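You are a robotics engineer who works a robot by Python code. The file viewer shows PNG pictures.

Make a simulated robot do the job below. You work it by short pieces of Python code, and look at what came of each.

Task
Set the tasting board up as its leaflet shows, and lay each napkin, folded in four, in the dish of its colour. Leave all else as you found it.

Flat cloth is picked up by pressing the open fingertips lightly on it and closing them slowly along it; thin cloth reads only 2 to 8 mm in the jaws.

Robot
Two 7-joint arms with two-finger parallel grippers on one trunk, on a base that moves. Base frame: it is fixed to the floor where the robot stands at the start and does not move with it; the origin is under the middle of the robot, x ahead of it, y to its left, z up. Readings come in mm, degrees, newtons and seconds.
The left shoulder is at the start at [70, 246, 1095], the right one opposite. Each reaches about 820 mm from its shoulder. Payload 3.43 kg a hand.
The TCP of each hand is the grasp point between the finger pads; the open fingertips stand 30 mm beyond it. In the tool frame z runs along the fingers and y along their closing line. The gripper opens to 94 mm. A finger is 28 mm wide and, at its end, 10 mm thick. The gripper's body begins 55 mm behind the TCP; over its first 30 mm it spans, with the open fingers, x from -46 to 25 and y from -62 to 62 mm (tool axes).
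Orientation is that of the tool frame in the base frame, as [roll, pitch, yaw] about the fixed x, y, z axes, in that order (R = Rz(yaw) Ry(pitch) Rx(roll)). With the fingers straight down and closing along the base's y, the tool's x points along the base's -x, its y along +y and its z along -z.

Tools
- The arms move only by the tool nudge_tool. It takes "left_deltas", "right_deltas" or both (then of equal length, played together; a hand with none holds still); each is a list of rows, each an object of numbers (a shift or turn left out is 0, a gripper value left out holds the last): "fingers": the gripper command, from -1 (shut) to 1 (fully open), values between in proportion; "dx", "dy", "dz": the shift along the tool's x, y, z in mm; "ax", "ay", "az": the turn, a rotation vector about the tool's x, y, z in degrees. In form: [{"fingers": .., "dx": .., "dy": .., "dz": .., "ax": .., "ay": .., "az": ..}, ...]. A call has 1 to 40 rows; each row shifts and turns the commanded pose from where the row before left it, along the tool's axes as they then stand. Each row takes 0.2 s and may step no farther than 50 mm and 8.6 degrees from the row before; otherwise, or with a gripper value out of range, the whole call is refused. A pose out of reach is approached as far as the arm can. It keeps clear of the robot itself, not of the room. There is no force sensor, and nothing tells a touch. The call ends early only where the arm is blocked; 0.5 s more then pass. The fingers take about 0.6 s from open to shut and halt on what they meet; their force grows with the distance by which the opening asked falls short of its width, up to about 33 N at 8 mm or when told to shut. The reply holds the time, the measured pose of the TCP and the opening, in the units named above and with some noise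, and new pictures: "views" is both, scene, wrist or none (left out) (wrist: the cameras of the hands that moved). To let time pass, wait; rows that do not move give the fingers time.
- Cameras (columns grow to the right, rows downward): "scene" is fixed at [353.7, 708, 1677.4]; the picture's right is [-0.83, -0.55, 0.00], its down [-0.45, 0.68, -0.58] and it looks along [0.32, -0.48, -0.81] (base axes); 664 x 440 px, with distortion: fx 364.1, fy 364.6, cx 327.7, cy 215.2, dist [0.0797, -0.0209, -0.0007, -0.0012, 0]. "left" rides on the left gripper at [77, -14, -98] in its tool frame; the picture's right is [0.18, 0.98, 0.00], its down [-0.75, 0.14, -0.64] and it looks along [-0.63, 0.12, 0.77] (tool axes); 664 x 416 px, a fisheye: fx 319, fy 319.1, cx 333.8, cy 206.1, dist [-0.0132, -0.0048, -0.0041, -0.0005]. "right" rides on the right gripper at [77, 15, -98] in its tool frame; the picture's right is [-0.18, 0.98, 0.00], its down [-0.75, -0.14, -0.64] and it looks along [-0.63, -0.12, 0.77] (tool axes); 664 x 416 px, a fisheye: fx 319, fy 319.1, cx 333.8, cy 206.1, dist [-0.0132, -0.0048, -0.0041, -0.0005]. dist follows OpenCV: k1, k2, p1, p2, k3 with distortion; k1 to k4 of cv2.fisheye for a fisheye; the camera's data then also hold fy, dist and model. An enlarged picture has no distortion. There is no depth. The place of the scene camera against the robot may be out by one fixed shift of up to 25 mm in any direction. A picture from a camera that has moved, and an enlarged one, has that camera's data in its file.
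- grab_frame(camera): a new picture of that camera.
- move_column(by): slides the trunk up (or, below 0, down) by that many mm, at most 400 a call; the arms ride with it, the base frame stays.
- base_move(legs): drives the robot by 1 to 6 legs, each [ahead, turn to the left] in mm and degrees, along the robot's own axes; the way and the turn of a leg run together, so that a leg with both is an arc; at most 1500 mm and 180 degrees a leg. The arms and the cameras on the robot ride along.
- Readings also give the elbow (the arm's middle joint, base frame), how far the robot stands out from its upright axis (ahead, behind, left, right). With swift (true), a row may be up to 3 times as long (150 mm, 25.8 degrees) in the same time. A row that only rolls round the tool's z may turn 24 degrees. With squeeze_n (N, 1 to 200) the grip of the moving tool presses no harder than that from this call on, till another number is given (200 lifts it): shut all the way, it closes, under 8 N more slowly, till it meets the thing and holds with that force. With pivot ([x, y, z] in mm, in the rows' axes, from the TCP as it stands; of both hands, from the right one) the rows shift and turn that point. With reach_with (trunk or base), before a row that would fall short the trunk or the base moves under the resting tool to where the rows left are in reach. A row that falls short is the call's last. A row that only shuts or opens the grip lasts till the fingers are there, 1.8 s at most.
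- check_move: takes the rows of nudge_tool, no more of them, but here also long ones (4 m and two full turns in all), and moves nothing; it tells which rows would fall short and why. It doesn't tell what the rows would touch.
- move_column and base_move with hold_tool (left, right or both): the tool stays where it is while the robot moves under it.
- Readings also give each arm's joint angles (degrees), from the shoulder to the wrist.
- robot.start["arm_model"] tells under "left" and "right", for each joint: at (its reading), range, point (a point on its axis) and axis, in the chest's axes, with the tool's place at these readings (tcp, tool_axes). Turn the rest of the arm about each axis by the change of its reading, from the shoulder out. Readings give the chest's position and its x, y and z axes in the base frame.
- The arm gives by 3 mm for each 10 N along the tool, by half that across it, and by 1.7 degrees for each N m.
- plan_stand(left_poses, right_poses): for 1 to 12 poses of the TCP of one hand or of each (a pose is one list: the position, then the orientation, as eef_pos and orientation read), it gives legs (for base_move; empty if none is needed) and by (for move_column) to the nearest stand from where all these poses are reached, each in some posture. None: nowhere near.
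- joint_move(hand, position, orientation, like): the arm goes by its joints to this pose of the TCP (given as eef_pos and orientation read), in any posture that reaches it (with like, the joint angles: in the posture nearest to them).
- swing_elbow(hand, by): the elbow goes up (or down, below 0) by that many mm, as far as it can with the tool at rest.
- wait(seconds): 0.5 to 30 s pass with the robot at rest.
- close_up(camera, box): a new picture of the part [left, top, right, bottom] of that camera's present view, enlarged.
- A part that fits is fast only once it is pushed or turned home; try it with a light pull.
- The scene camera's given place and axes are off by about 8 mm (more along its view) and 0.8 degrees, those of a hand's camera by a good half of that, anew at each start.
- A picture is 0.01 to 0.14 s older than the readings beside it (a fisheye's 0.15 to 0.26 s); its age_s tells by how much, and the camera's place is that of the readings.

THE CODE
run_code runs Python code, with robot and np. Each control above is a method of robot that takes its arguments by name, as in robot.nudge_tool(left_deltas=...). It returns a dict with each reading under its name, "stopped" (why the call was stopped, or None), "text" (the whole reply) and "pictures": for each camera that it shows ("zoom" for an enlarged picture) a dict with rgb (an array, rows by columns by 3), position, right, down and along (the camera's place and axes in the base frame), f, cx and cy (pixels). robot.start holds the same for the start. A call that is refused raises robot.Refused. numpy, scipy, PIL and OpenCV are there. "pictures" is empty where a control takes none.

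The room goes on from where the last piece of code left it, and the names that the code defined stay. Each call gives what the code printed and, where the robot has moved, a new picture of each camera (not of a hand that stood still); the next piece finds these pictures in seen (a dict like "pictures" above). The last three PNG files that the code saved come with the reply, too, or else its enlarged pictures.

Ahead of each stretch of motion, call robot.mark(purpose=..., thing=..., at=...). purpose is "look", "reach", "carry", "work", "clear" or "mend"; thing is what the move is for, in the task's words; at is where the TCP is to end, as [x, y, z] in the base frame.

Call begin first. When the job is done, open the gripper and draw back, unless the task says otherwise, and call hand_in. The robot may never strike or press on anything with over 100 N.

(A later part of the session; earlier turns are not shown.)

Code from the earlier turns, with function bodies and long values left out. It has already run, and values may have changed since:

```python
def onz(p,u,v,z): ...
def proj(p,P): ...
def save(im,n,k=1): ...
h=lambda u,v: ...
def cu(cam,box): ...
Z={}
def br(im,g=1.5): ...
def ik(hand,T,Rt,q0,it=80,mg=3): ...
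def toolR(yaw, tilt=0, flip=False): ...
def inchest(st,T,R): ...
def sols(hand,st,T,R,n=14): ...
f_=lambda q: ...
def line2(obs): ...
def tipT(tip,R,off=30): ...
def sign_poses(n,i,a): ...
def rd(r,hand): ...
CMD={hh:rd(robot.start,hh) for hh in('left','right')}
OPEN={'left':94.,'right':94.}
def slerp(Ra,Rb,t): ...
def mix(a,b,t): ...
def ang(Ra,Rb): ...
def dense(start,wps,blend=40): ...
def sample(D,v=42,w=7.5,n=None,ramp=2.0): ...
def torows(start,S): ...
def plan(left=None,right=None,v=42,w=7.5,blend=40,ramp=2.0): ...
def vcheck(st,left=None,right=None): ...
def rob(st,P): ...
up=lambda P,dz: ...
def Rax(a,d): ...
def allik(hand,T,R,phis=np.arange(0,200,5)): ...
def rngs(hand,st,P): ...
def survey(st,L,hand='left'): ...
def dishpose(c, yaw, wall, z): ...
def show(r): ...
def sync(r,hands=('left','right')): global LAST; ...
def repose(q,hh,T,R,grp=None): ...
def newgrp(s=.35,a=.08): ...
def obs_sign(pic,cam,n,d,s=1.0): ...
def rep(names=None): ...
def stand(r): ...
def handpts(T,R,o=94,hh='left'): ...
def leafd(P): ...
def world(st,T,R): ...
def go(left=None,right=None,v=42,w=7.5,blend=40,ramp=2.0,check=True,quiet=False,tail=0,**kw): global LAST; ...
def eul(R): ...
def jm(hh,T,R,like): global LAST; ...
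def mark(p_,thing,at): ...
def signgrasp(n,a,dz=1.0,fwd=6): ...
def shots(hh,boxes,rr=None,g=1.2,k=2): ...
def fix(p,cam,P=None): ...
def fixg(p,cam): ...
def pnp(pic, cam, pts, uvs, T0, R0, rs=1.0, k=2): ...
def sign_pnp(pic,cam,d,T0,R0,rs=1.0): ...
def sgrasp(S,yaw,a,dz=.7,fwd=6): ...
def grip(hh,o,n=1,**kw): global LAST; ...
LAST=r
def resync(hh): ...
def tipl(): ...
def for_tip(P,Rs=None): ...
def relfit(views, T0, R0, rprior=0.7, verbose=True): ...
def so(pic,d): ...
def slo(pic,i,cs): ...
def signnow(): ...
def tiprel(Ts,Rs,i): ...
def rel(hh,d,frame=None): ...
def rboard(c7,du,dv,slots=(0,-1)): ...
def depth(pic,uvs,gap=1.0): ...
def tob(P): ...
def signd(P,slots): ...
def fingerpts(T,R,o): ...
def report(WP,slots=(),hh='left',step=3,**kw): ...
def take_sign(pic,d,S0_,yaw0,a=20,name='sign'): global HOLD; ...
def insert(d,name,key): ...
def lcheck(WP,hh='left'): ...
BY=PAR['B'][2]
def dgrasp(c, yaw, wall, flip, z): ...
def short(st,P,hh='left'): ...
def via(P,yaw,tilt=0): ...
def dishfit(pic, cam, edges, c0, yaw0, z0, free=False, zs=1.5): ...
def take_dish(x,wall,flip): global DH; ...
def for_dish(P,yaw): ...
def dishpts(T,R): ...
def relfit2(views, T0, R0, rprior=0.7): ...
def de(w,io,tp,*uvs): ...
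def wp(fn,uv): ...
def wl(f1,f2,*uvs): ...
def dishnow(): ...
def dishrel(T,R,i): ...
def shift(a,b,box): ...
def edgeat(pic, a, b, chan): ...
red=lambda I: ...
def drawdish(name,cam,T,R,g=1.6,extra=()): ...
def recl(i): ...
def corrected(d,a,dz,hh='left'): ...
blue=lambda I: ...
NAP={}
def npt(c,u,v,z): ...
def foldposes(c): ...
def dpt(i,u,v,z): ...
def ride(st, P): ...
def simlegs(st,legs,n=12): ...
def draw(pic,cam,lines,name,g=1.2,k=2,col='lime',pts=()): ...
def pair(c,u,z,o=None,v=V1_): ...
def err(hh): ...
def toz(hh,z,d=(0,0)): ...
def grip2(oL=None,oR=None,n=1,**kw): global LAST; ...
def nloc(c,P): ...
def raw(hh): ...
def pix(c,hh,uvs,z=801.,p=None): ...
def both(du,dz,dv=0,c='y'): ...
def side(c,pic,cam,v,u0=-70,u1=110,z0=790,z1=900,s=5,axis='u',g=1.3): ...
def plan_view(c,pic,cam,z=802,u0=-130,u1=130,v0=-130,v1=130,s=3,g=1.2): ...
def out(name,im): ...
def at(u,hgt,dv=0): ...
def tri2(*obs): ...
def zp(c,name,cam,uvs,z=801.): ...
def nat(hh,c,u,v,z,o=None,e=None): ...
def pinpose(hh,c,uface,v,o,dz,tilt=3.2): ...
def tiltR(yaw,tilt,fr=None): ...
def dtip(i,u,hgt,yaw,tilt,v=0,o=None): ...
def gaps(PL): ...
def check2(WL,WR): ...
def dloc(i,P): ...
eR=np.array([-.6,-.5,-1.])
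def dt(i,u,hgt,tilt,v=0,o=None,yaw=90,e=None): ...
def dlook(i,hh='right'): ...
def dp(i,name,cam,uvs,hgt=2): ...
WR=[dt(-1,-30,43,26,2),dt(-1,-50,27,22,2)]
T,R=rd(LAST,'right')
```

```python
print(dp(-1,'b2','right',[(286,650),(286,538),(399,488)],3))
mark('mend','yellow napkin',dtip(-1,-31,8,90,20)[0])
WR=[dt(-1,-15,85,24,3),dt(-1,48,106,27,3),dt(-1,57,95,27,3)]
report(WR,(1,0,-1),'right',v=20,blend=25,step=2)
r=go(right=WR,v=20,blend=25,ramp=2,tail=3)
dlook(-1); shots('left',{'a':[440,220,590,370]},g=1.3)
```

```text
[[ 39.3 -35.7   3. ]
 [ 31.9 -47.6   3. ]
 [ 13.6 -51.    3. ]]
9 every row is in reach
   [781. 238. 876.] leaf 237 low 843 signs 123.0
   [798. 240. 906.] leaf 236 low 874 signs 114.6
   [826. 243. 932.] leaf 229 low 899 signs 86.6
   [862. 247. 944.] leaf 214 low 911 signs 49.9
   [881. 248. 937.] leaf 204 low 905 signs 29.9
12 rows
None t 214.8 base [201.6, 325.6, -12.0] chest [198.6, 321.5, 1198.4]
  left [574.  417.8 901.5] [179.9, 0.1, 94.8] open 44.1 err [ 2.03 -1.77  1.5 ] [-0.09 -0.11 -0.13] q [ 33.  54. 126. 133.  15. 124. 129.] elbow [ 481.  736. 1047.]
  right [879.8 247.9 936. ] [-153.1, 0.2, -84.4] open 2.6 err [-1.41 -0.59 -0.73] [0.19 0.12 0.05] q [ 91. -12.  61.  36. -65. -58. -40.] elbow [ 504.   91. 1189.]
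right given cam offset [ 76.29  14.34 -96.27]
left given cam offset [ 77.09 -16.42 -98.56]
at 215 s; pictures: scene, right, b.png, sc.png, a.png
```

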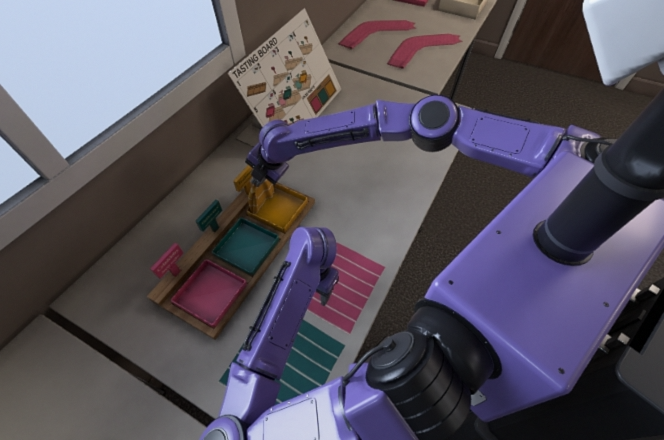

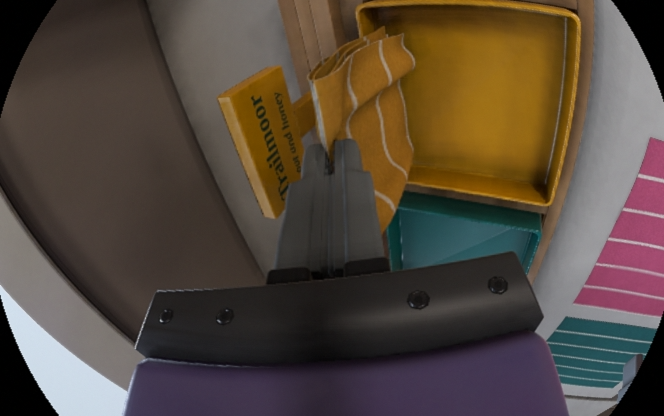

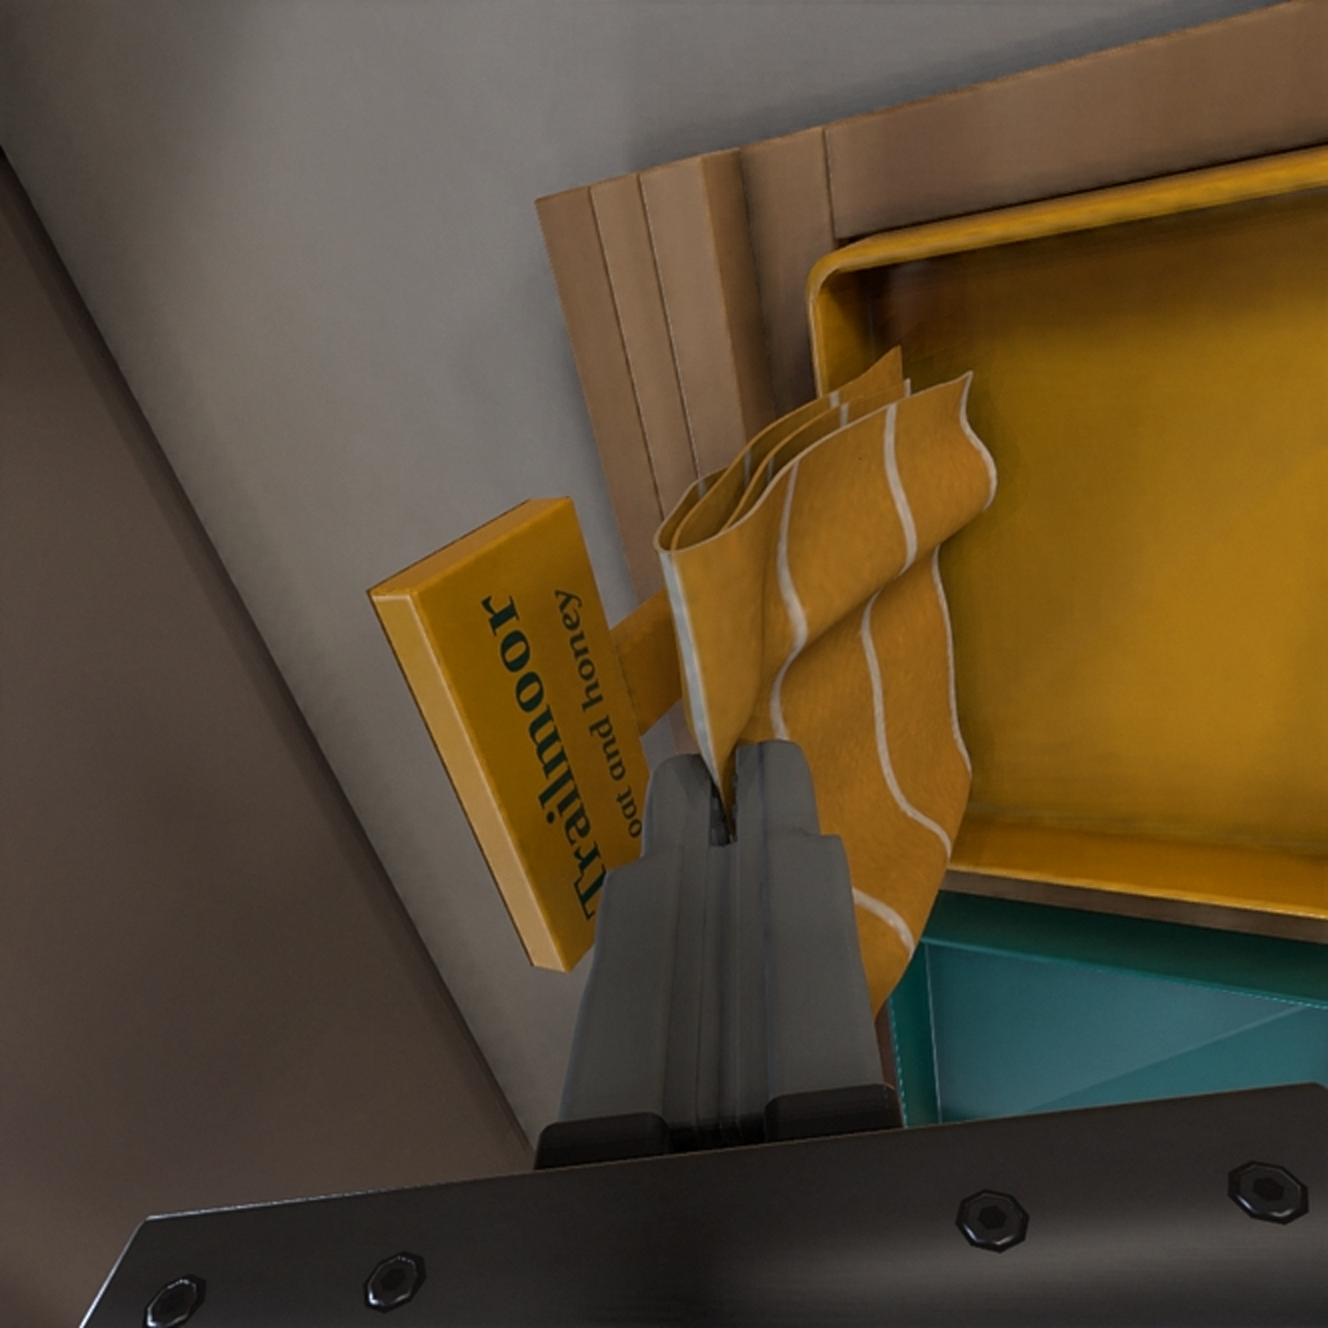

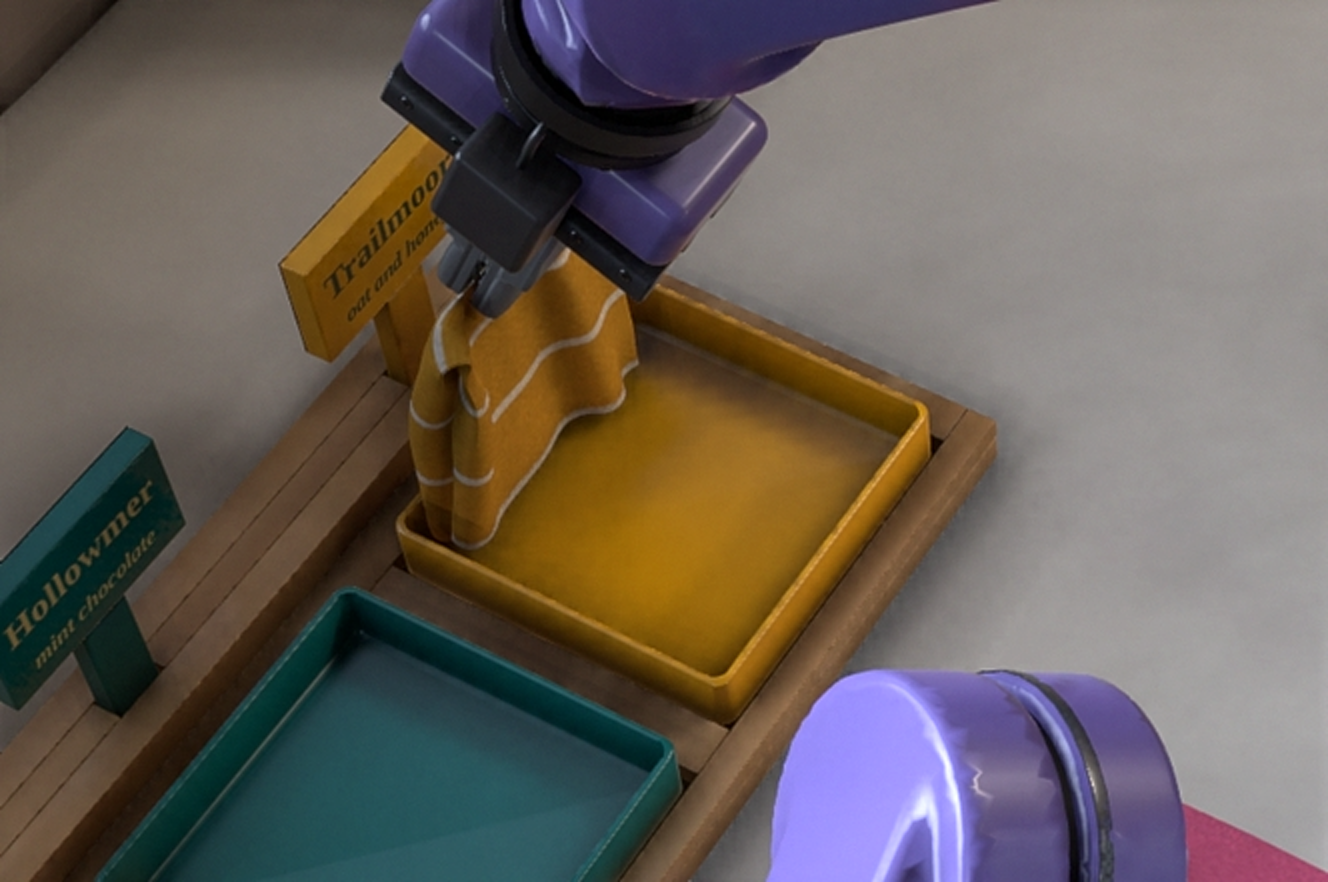

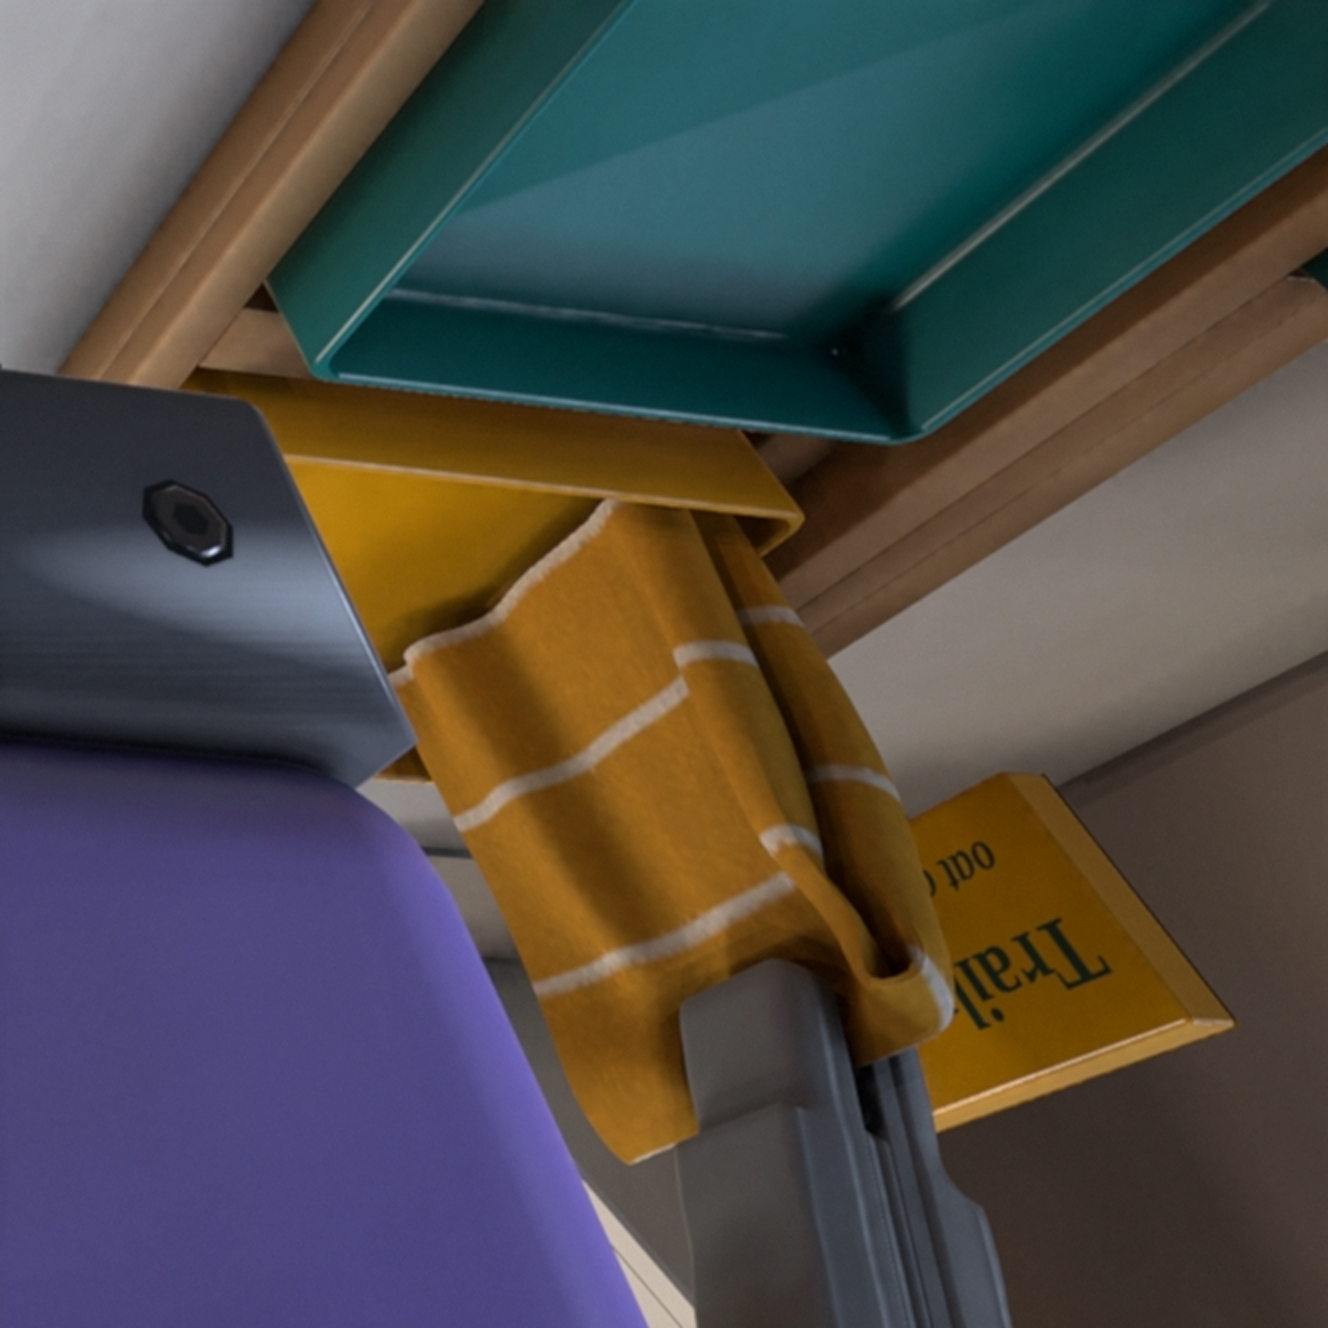

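```python
for nm,obs in [('corner',[(Z['sc'],'scene',(637,362)),(Z['b'],'right',(970,371))]),('ruck',[(Z['sc'],'scene',(622,400)),(Z['b'],'right',(996,488))]),('tube',[(Z['sc'],'scene',(494,535)),(Z['b'],'right',(970,768))]),('ruck2',[(Z['sc'],'scene',(622,400)),(Z['a'],'left',(405,657))])]:
    P,e=tri2(*obs); print(nm,dloc(-1,P),e)
T,R=rd(LAST,'right'); print('tip',dloc(-1,T+R[:,2]*30))
```

```text
corner [ 41.7 -42.2   8.5] [0.3, 0.3]
ruck [ 35.1 -23.   13.2] [0.4, 0.4]
tube [42.6 42.4  9.3] [0.7, 0.7]
ruck2 [ 36.8 -26.1   8.6] [0.5, 0.5]
tip [56.1  3.1 95.2]
at 215 s; pictures: none, as the robot has not moved
```

```python
WR=[dt(-1,36,89,27,3),dt(-1,22,77,27,3),dt(-1,44,66,27,3)]
r=go(right=WR,v=9,blend=6,ramp=1,tail=2)
dlook(-1); shots('right',{'b2':[260,20,420,180]},g=1.6)
T,R=rd(LAST,'right'); print('tip',dloc(-1,T+R[:,2]*30))
```

```text
10 rows
None t 217.4 base [201.6, 325.6, -12.0] chest [198.7, 321.6, 1198.4]
  left [574.1 417.9 901.5] [179.9, 0.1, 94.8] open 44.1 err [ 2.13 -1.67  1.5 ] [-0.09 -0.11 -0.13] q [ 33.  54. 126. 133.  15. 124. 129.] elbow [ 481.  736. 1047.]
  right [866.4 246.9 906.7] [-153.1, 0.2, -84.5] open 2.6 err [-1.87 -0.34 -1.03] [ 0.19  0.12 -0.05] q [ 90. -10.  57.  42. -67. -54. -37.] elbow [ 507.   81. 1183.]
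right given cam offset [ 76.66  14.28 -96.8 ]
right given cam offset [ 76.66  14.24 -96.89]
tip [42.7  3.4 65.9]
at 218 s; pictures: scene, right, b.png, sc.png, b2.png
```

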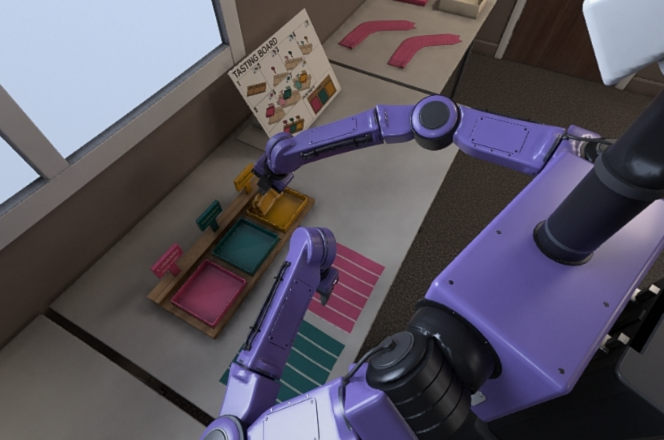

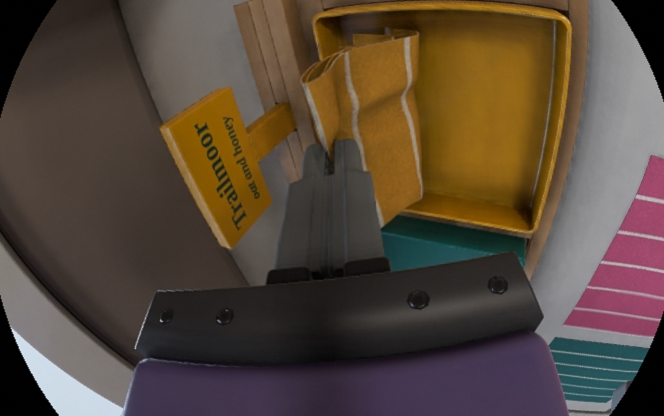

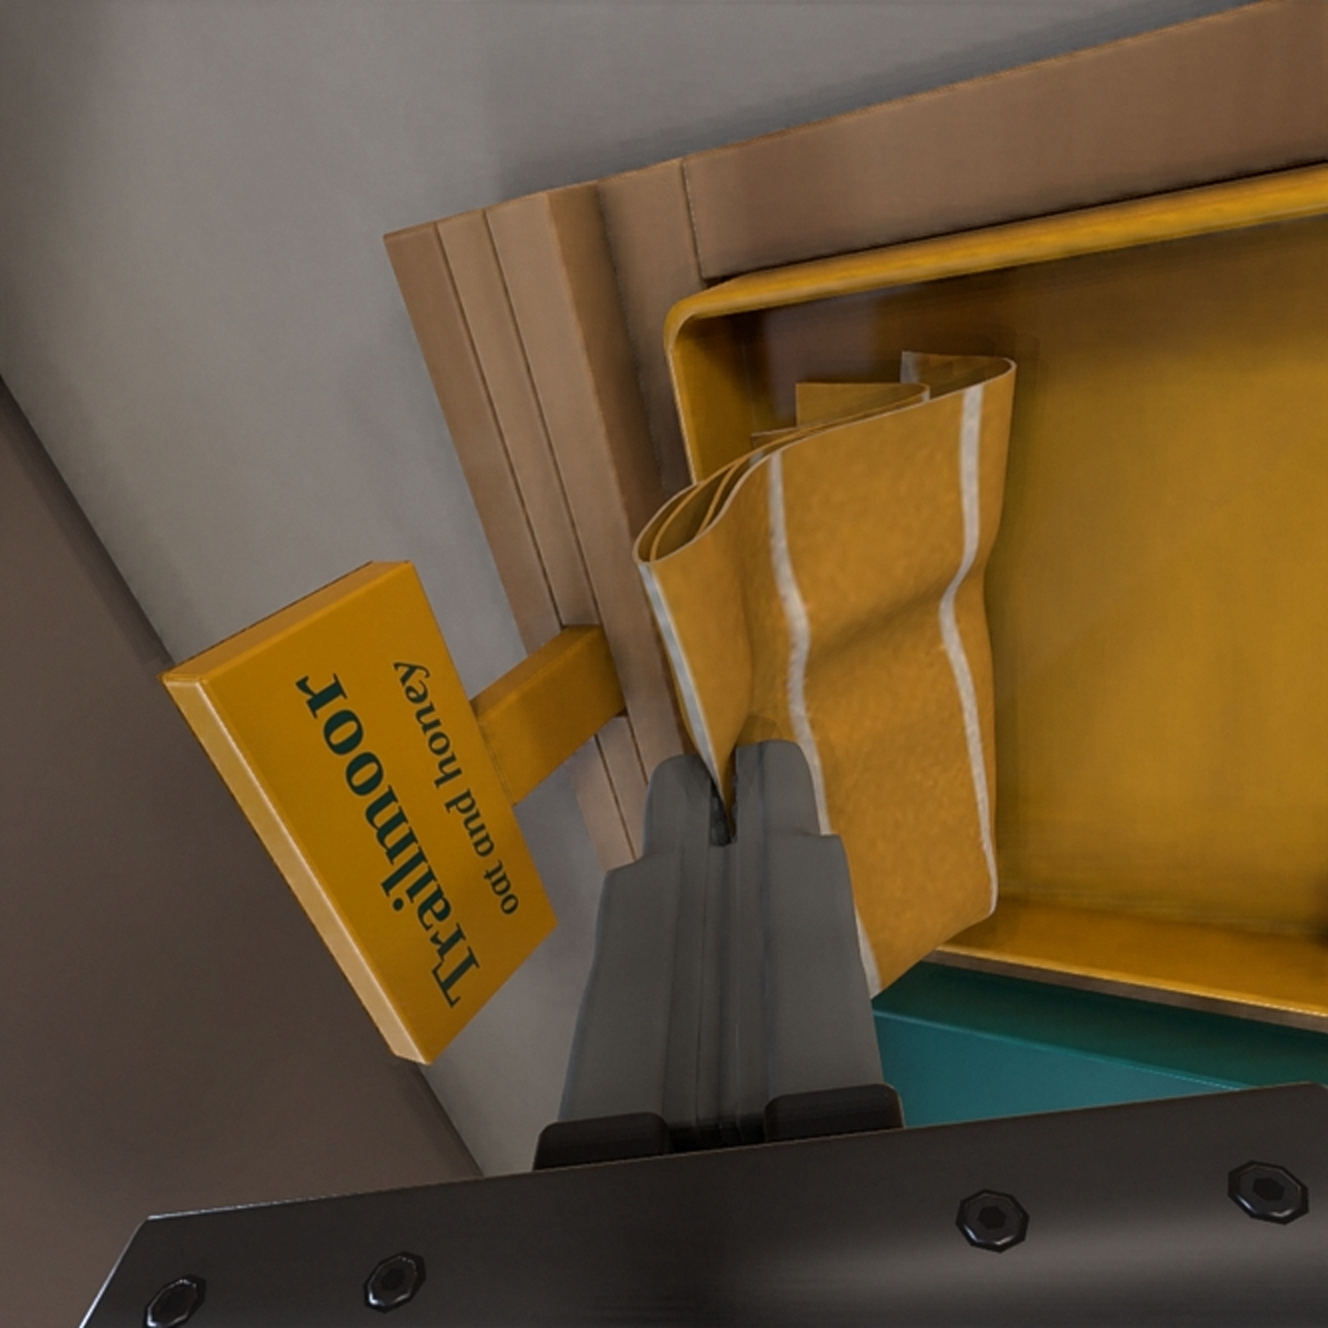

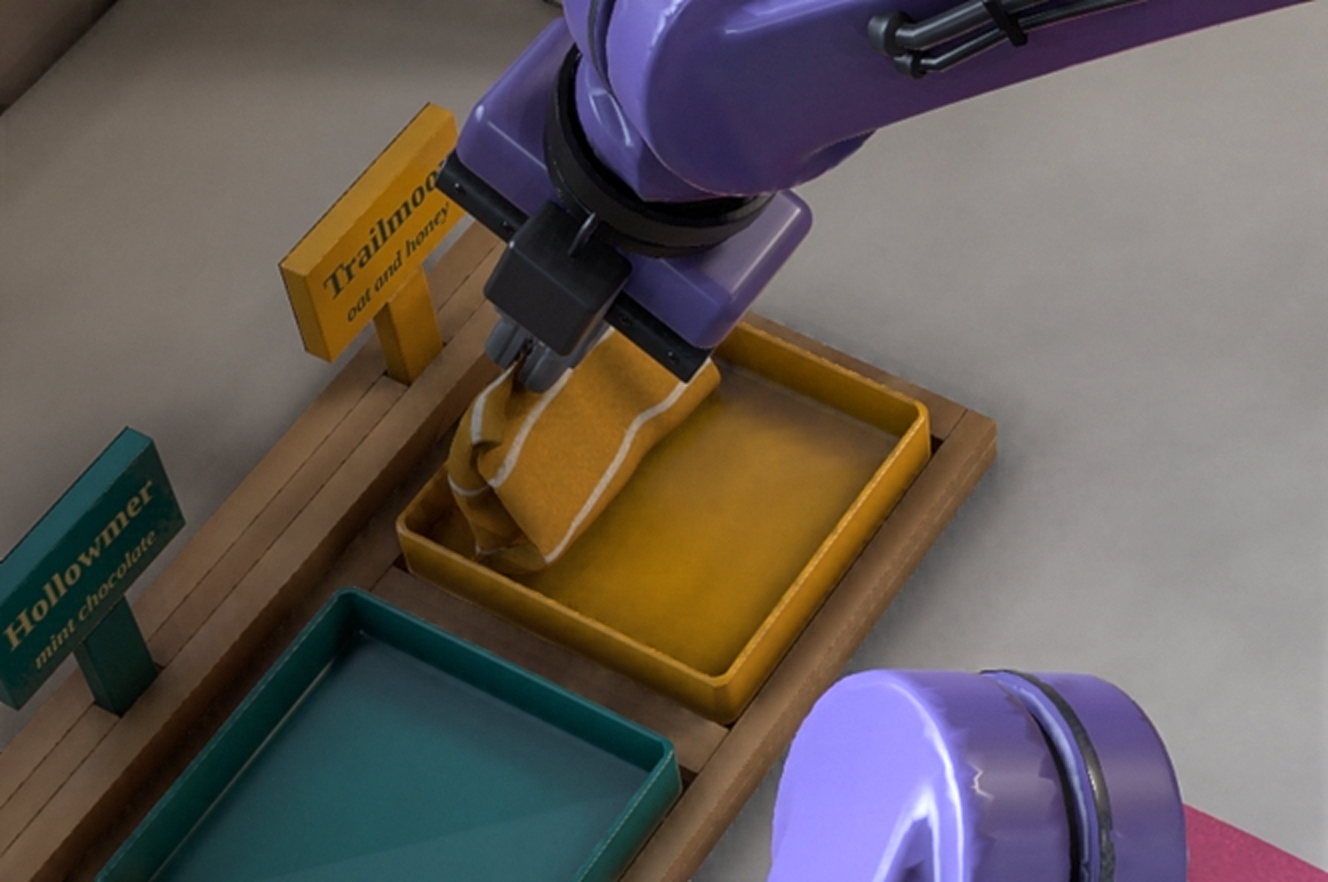

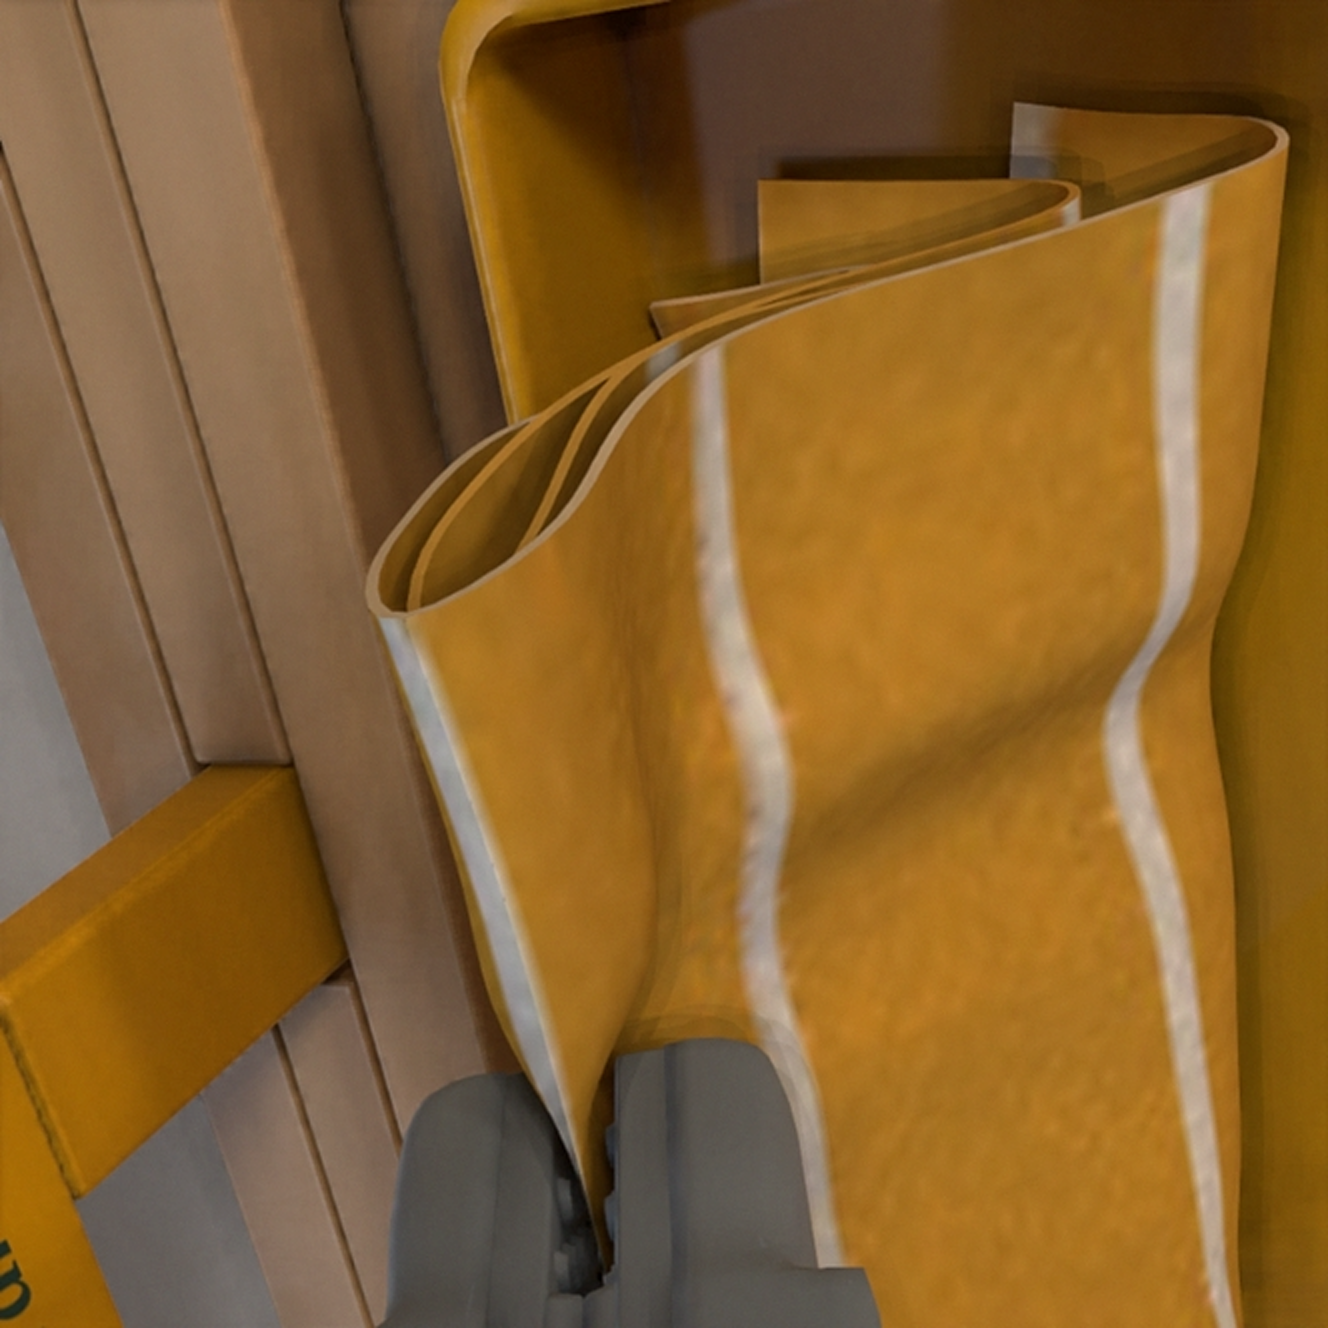

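```python
print(dp(-1,'b2','right',[(652,303),(759,181),(1015,102)],3))
WR=[dt(-1,34,100,28,3),dt(-1,36,122,29,3),dt(-1,62,120,29,3),dt(-1,62,104,29,3)]
report(WR,(1,0,-1),'right',v=18,blend=14,step=2)
r=go(right=WR,v=18,blend=14,ramp=2,tail=3)
dlook(-1); shots('left',{'a':[440,220,590,370]},g=1.3)
```

```text
[[ 62.8 -40.3   3. ]
 [ 52.3 -47.7   3. ]
 [ 32.2 -50.5   3. ]]
7 every row is in reach
   [867. 247. 913.] leaf 204 low 881 signs 44.6
   [859. 246. 943.] leaf 216 low 911 signs 52.2
   [878. 248. 961.] leaf 212 low 929 signs 40.0
   [885. 249. 945.] leaf 204 low 913 signs 26.0
10 rows
None t 219.7 base [201.6, 325.6, -12.0] chest [198.5, 322.3, 1203.4]
  left [574.1 418.  901.4] [179.9, 0.1, 94.8] open 44.1 err [ 2.13 -1.57  1.4 ] [-0.09 -0.11 -0.13] q [ 32.  54. 126. 133.  14. 124. 129.] elbow [ 478.  740. 1050.]
  right [884.7 249.4 945.6] [-151.2, -0.1, -84.4] open 2.6 err [-0.56  0.51  0.36] [-0.12  0.19  0.05] q [ 91. -11.  60.  38. -67. -57. -39.] elbow [ 505.   87. 1195.]
right given cam offset [ 78.02  15.51 -96.93]
left given cam offset [ 76.81 -16.65 -98.66]
at 220 s; pictures: scene, right, b.png, sc.png, a.png
```

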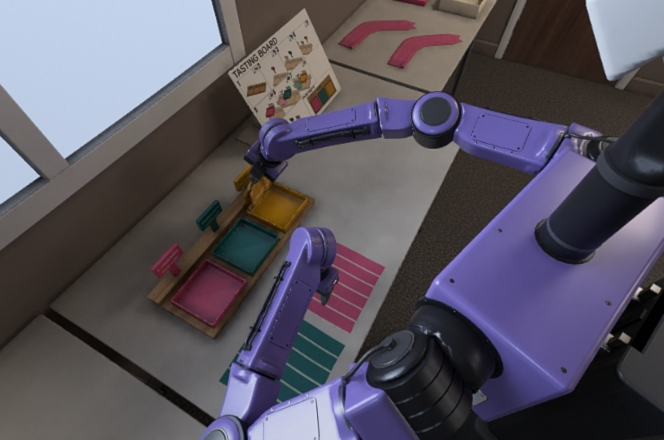

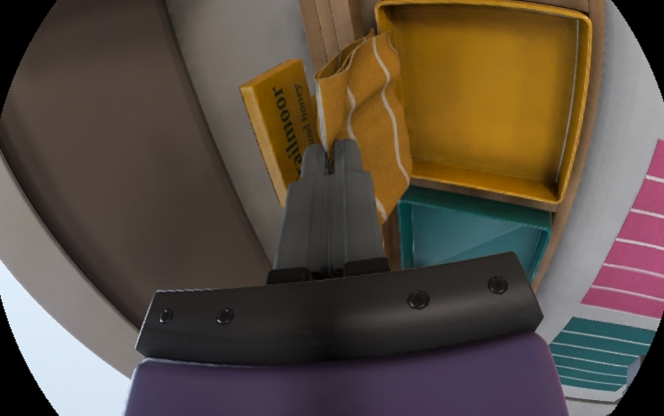

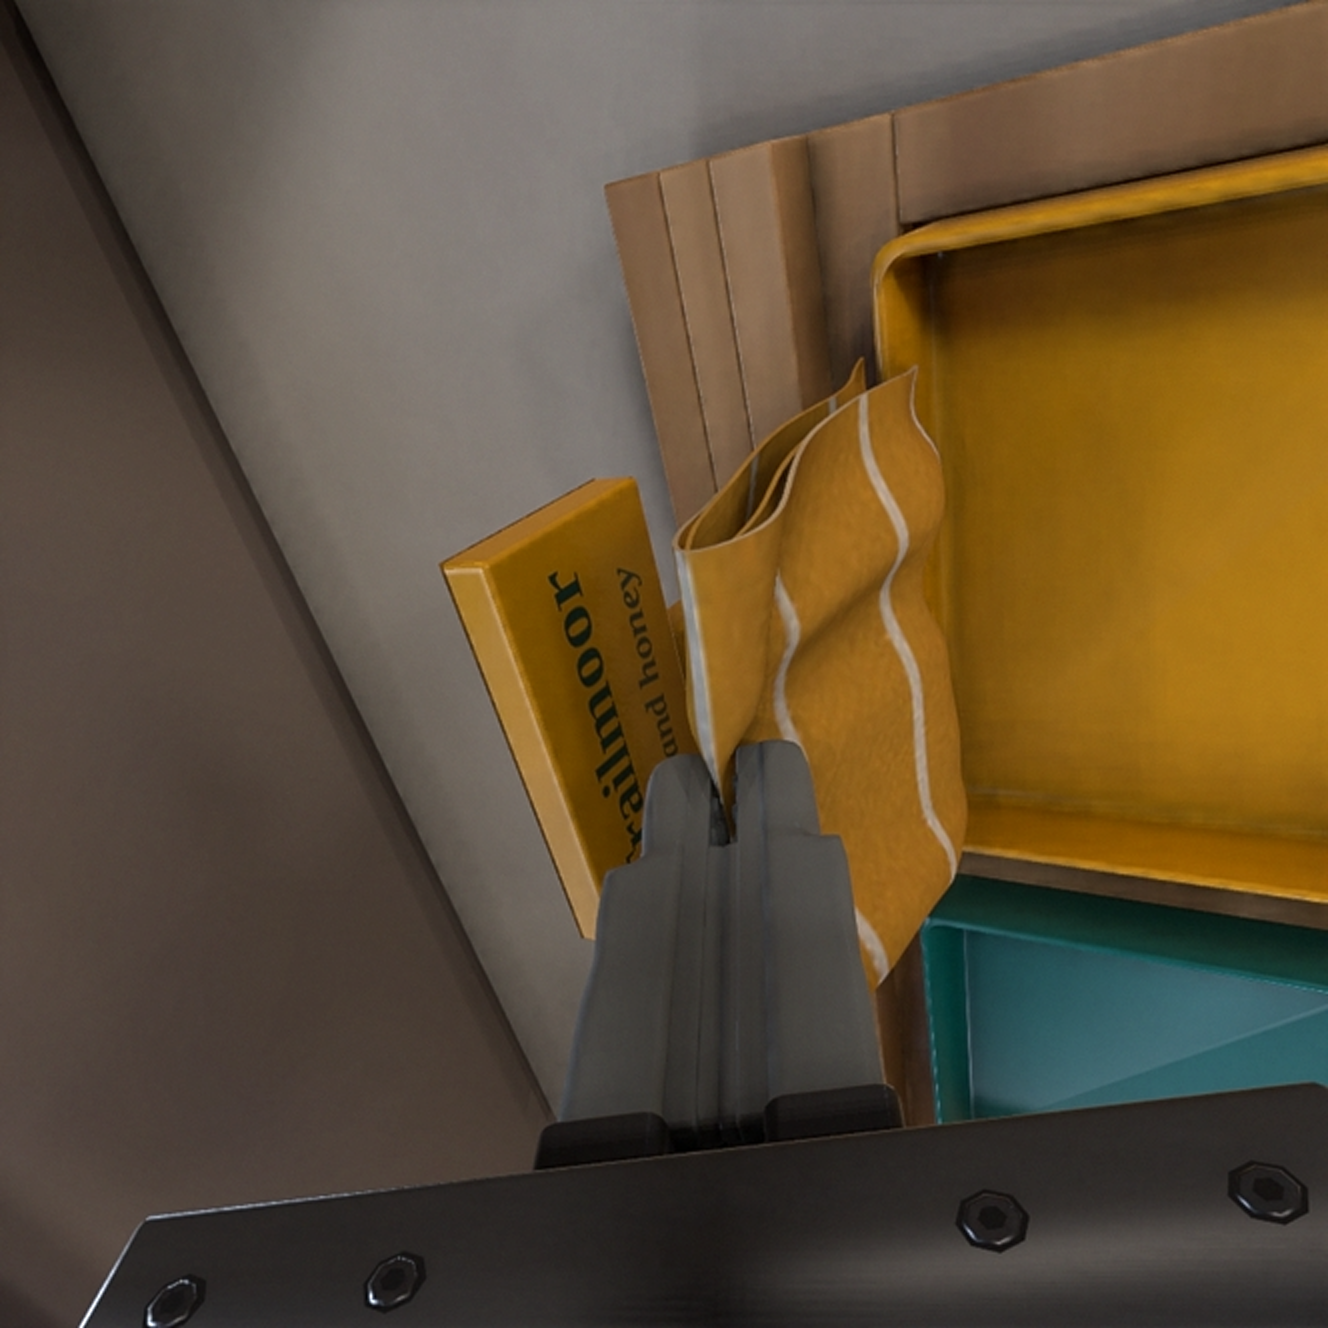

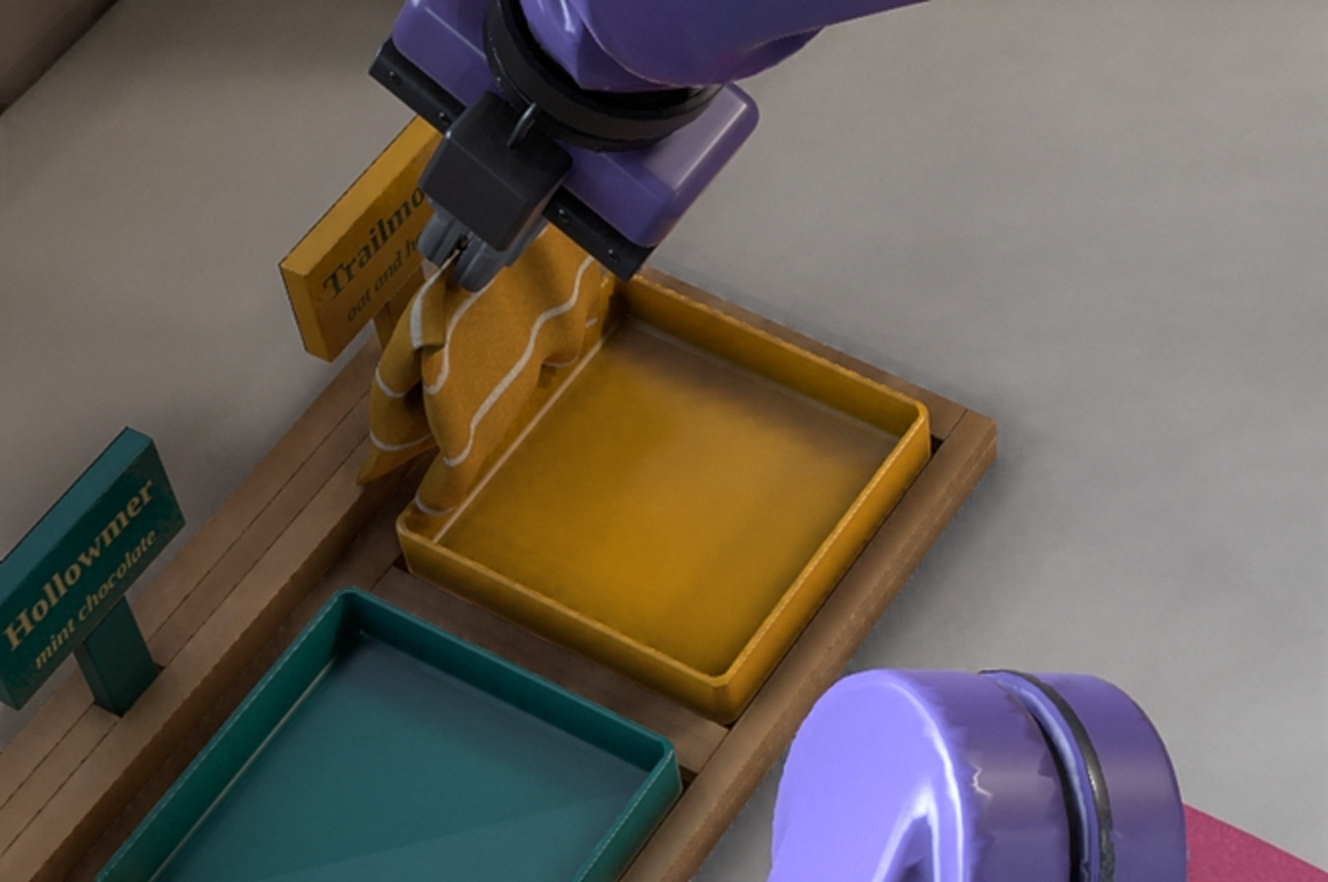

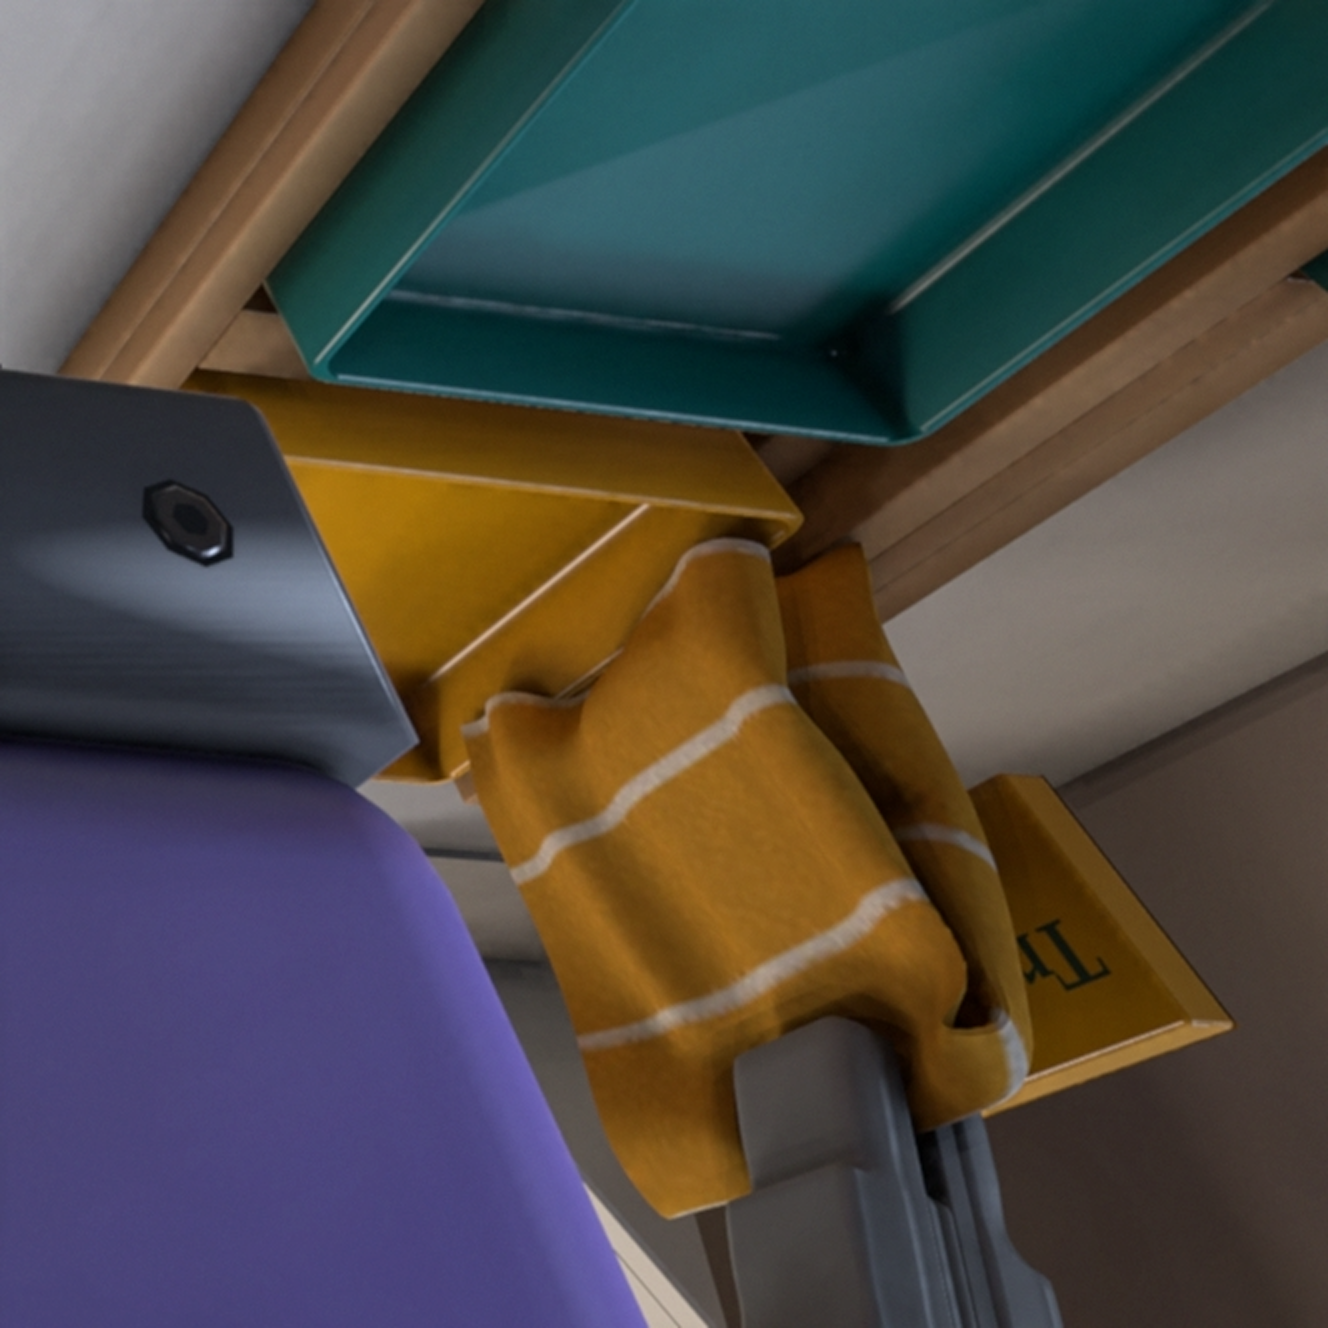

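```python
print(CMD, OPEN)
dlook(-1)
```

```text
{'left': (array([571.97, 419.57, 900.  ]), array([[-0.09,  1.  ,  0.  ],
       [ 1.  ,  0.09,  0.  ],
       [ 0.  ,  0.  , -1.  ]])), 'right': (array([885.26, 248.89, 945.24]), array([[ 0.1 , -0.87,  0.48],
       [-1.  , -0.08,  0.05],
       [-0.  , -0.48, -0.87]]))} {'left': np.float64(44.0), 'right': np.float64(0.0)}
right given cam offset [ 78.01  15.55 -97.06]
at 220 s; pictures: b.png, sc.png
```

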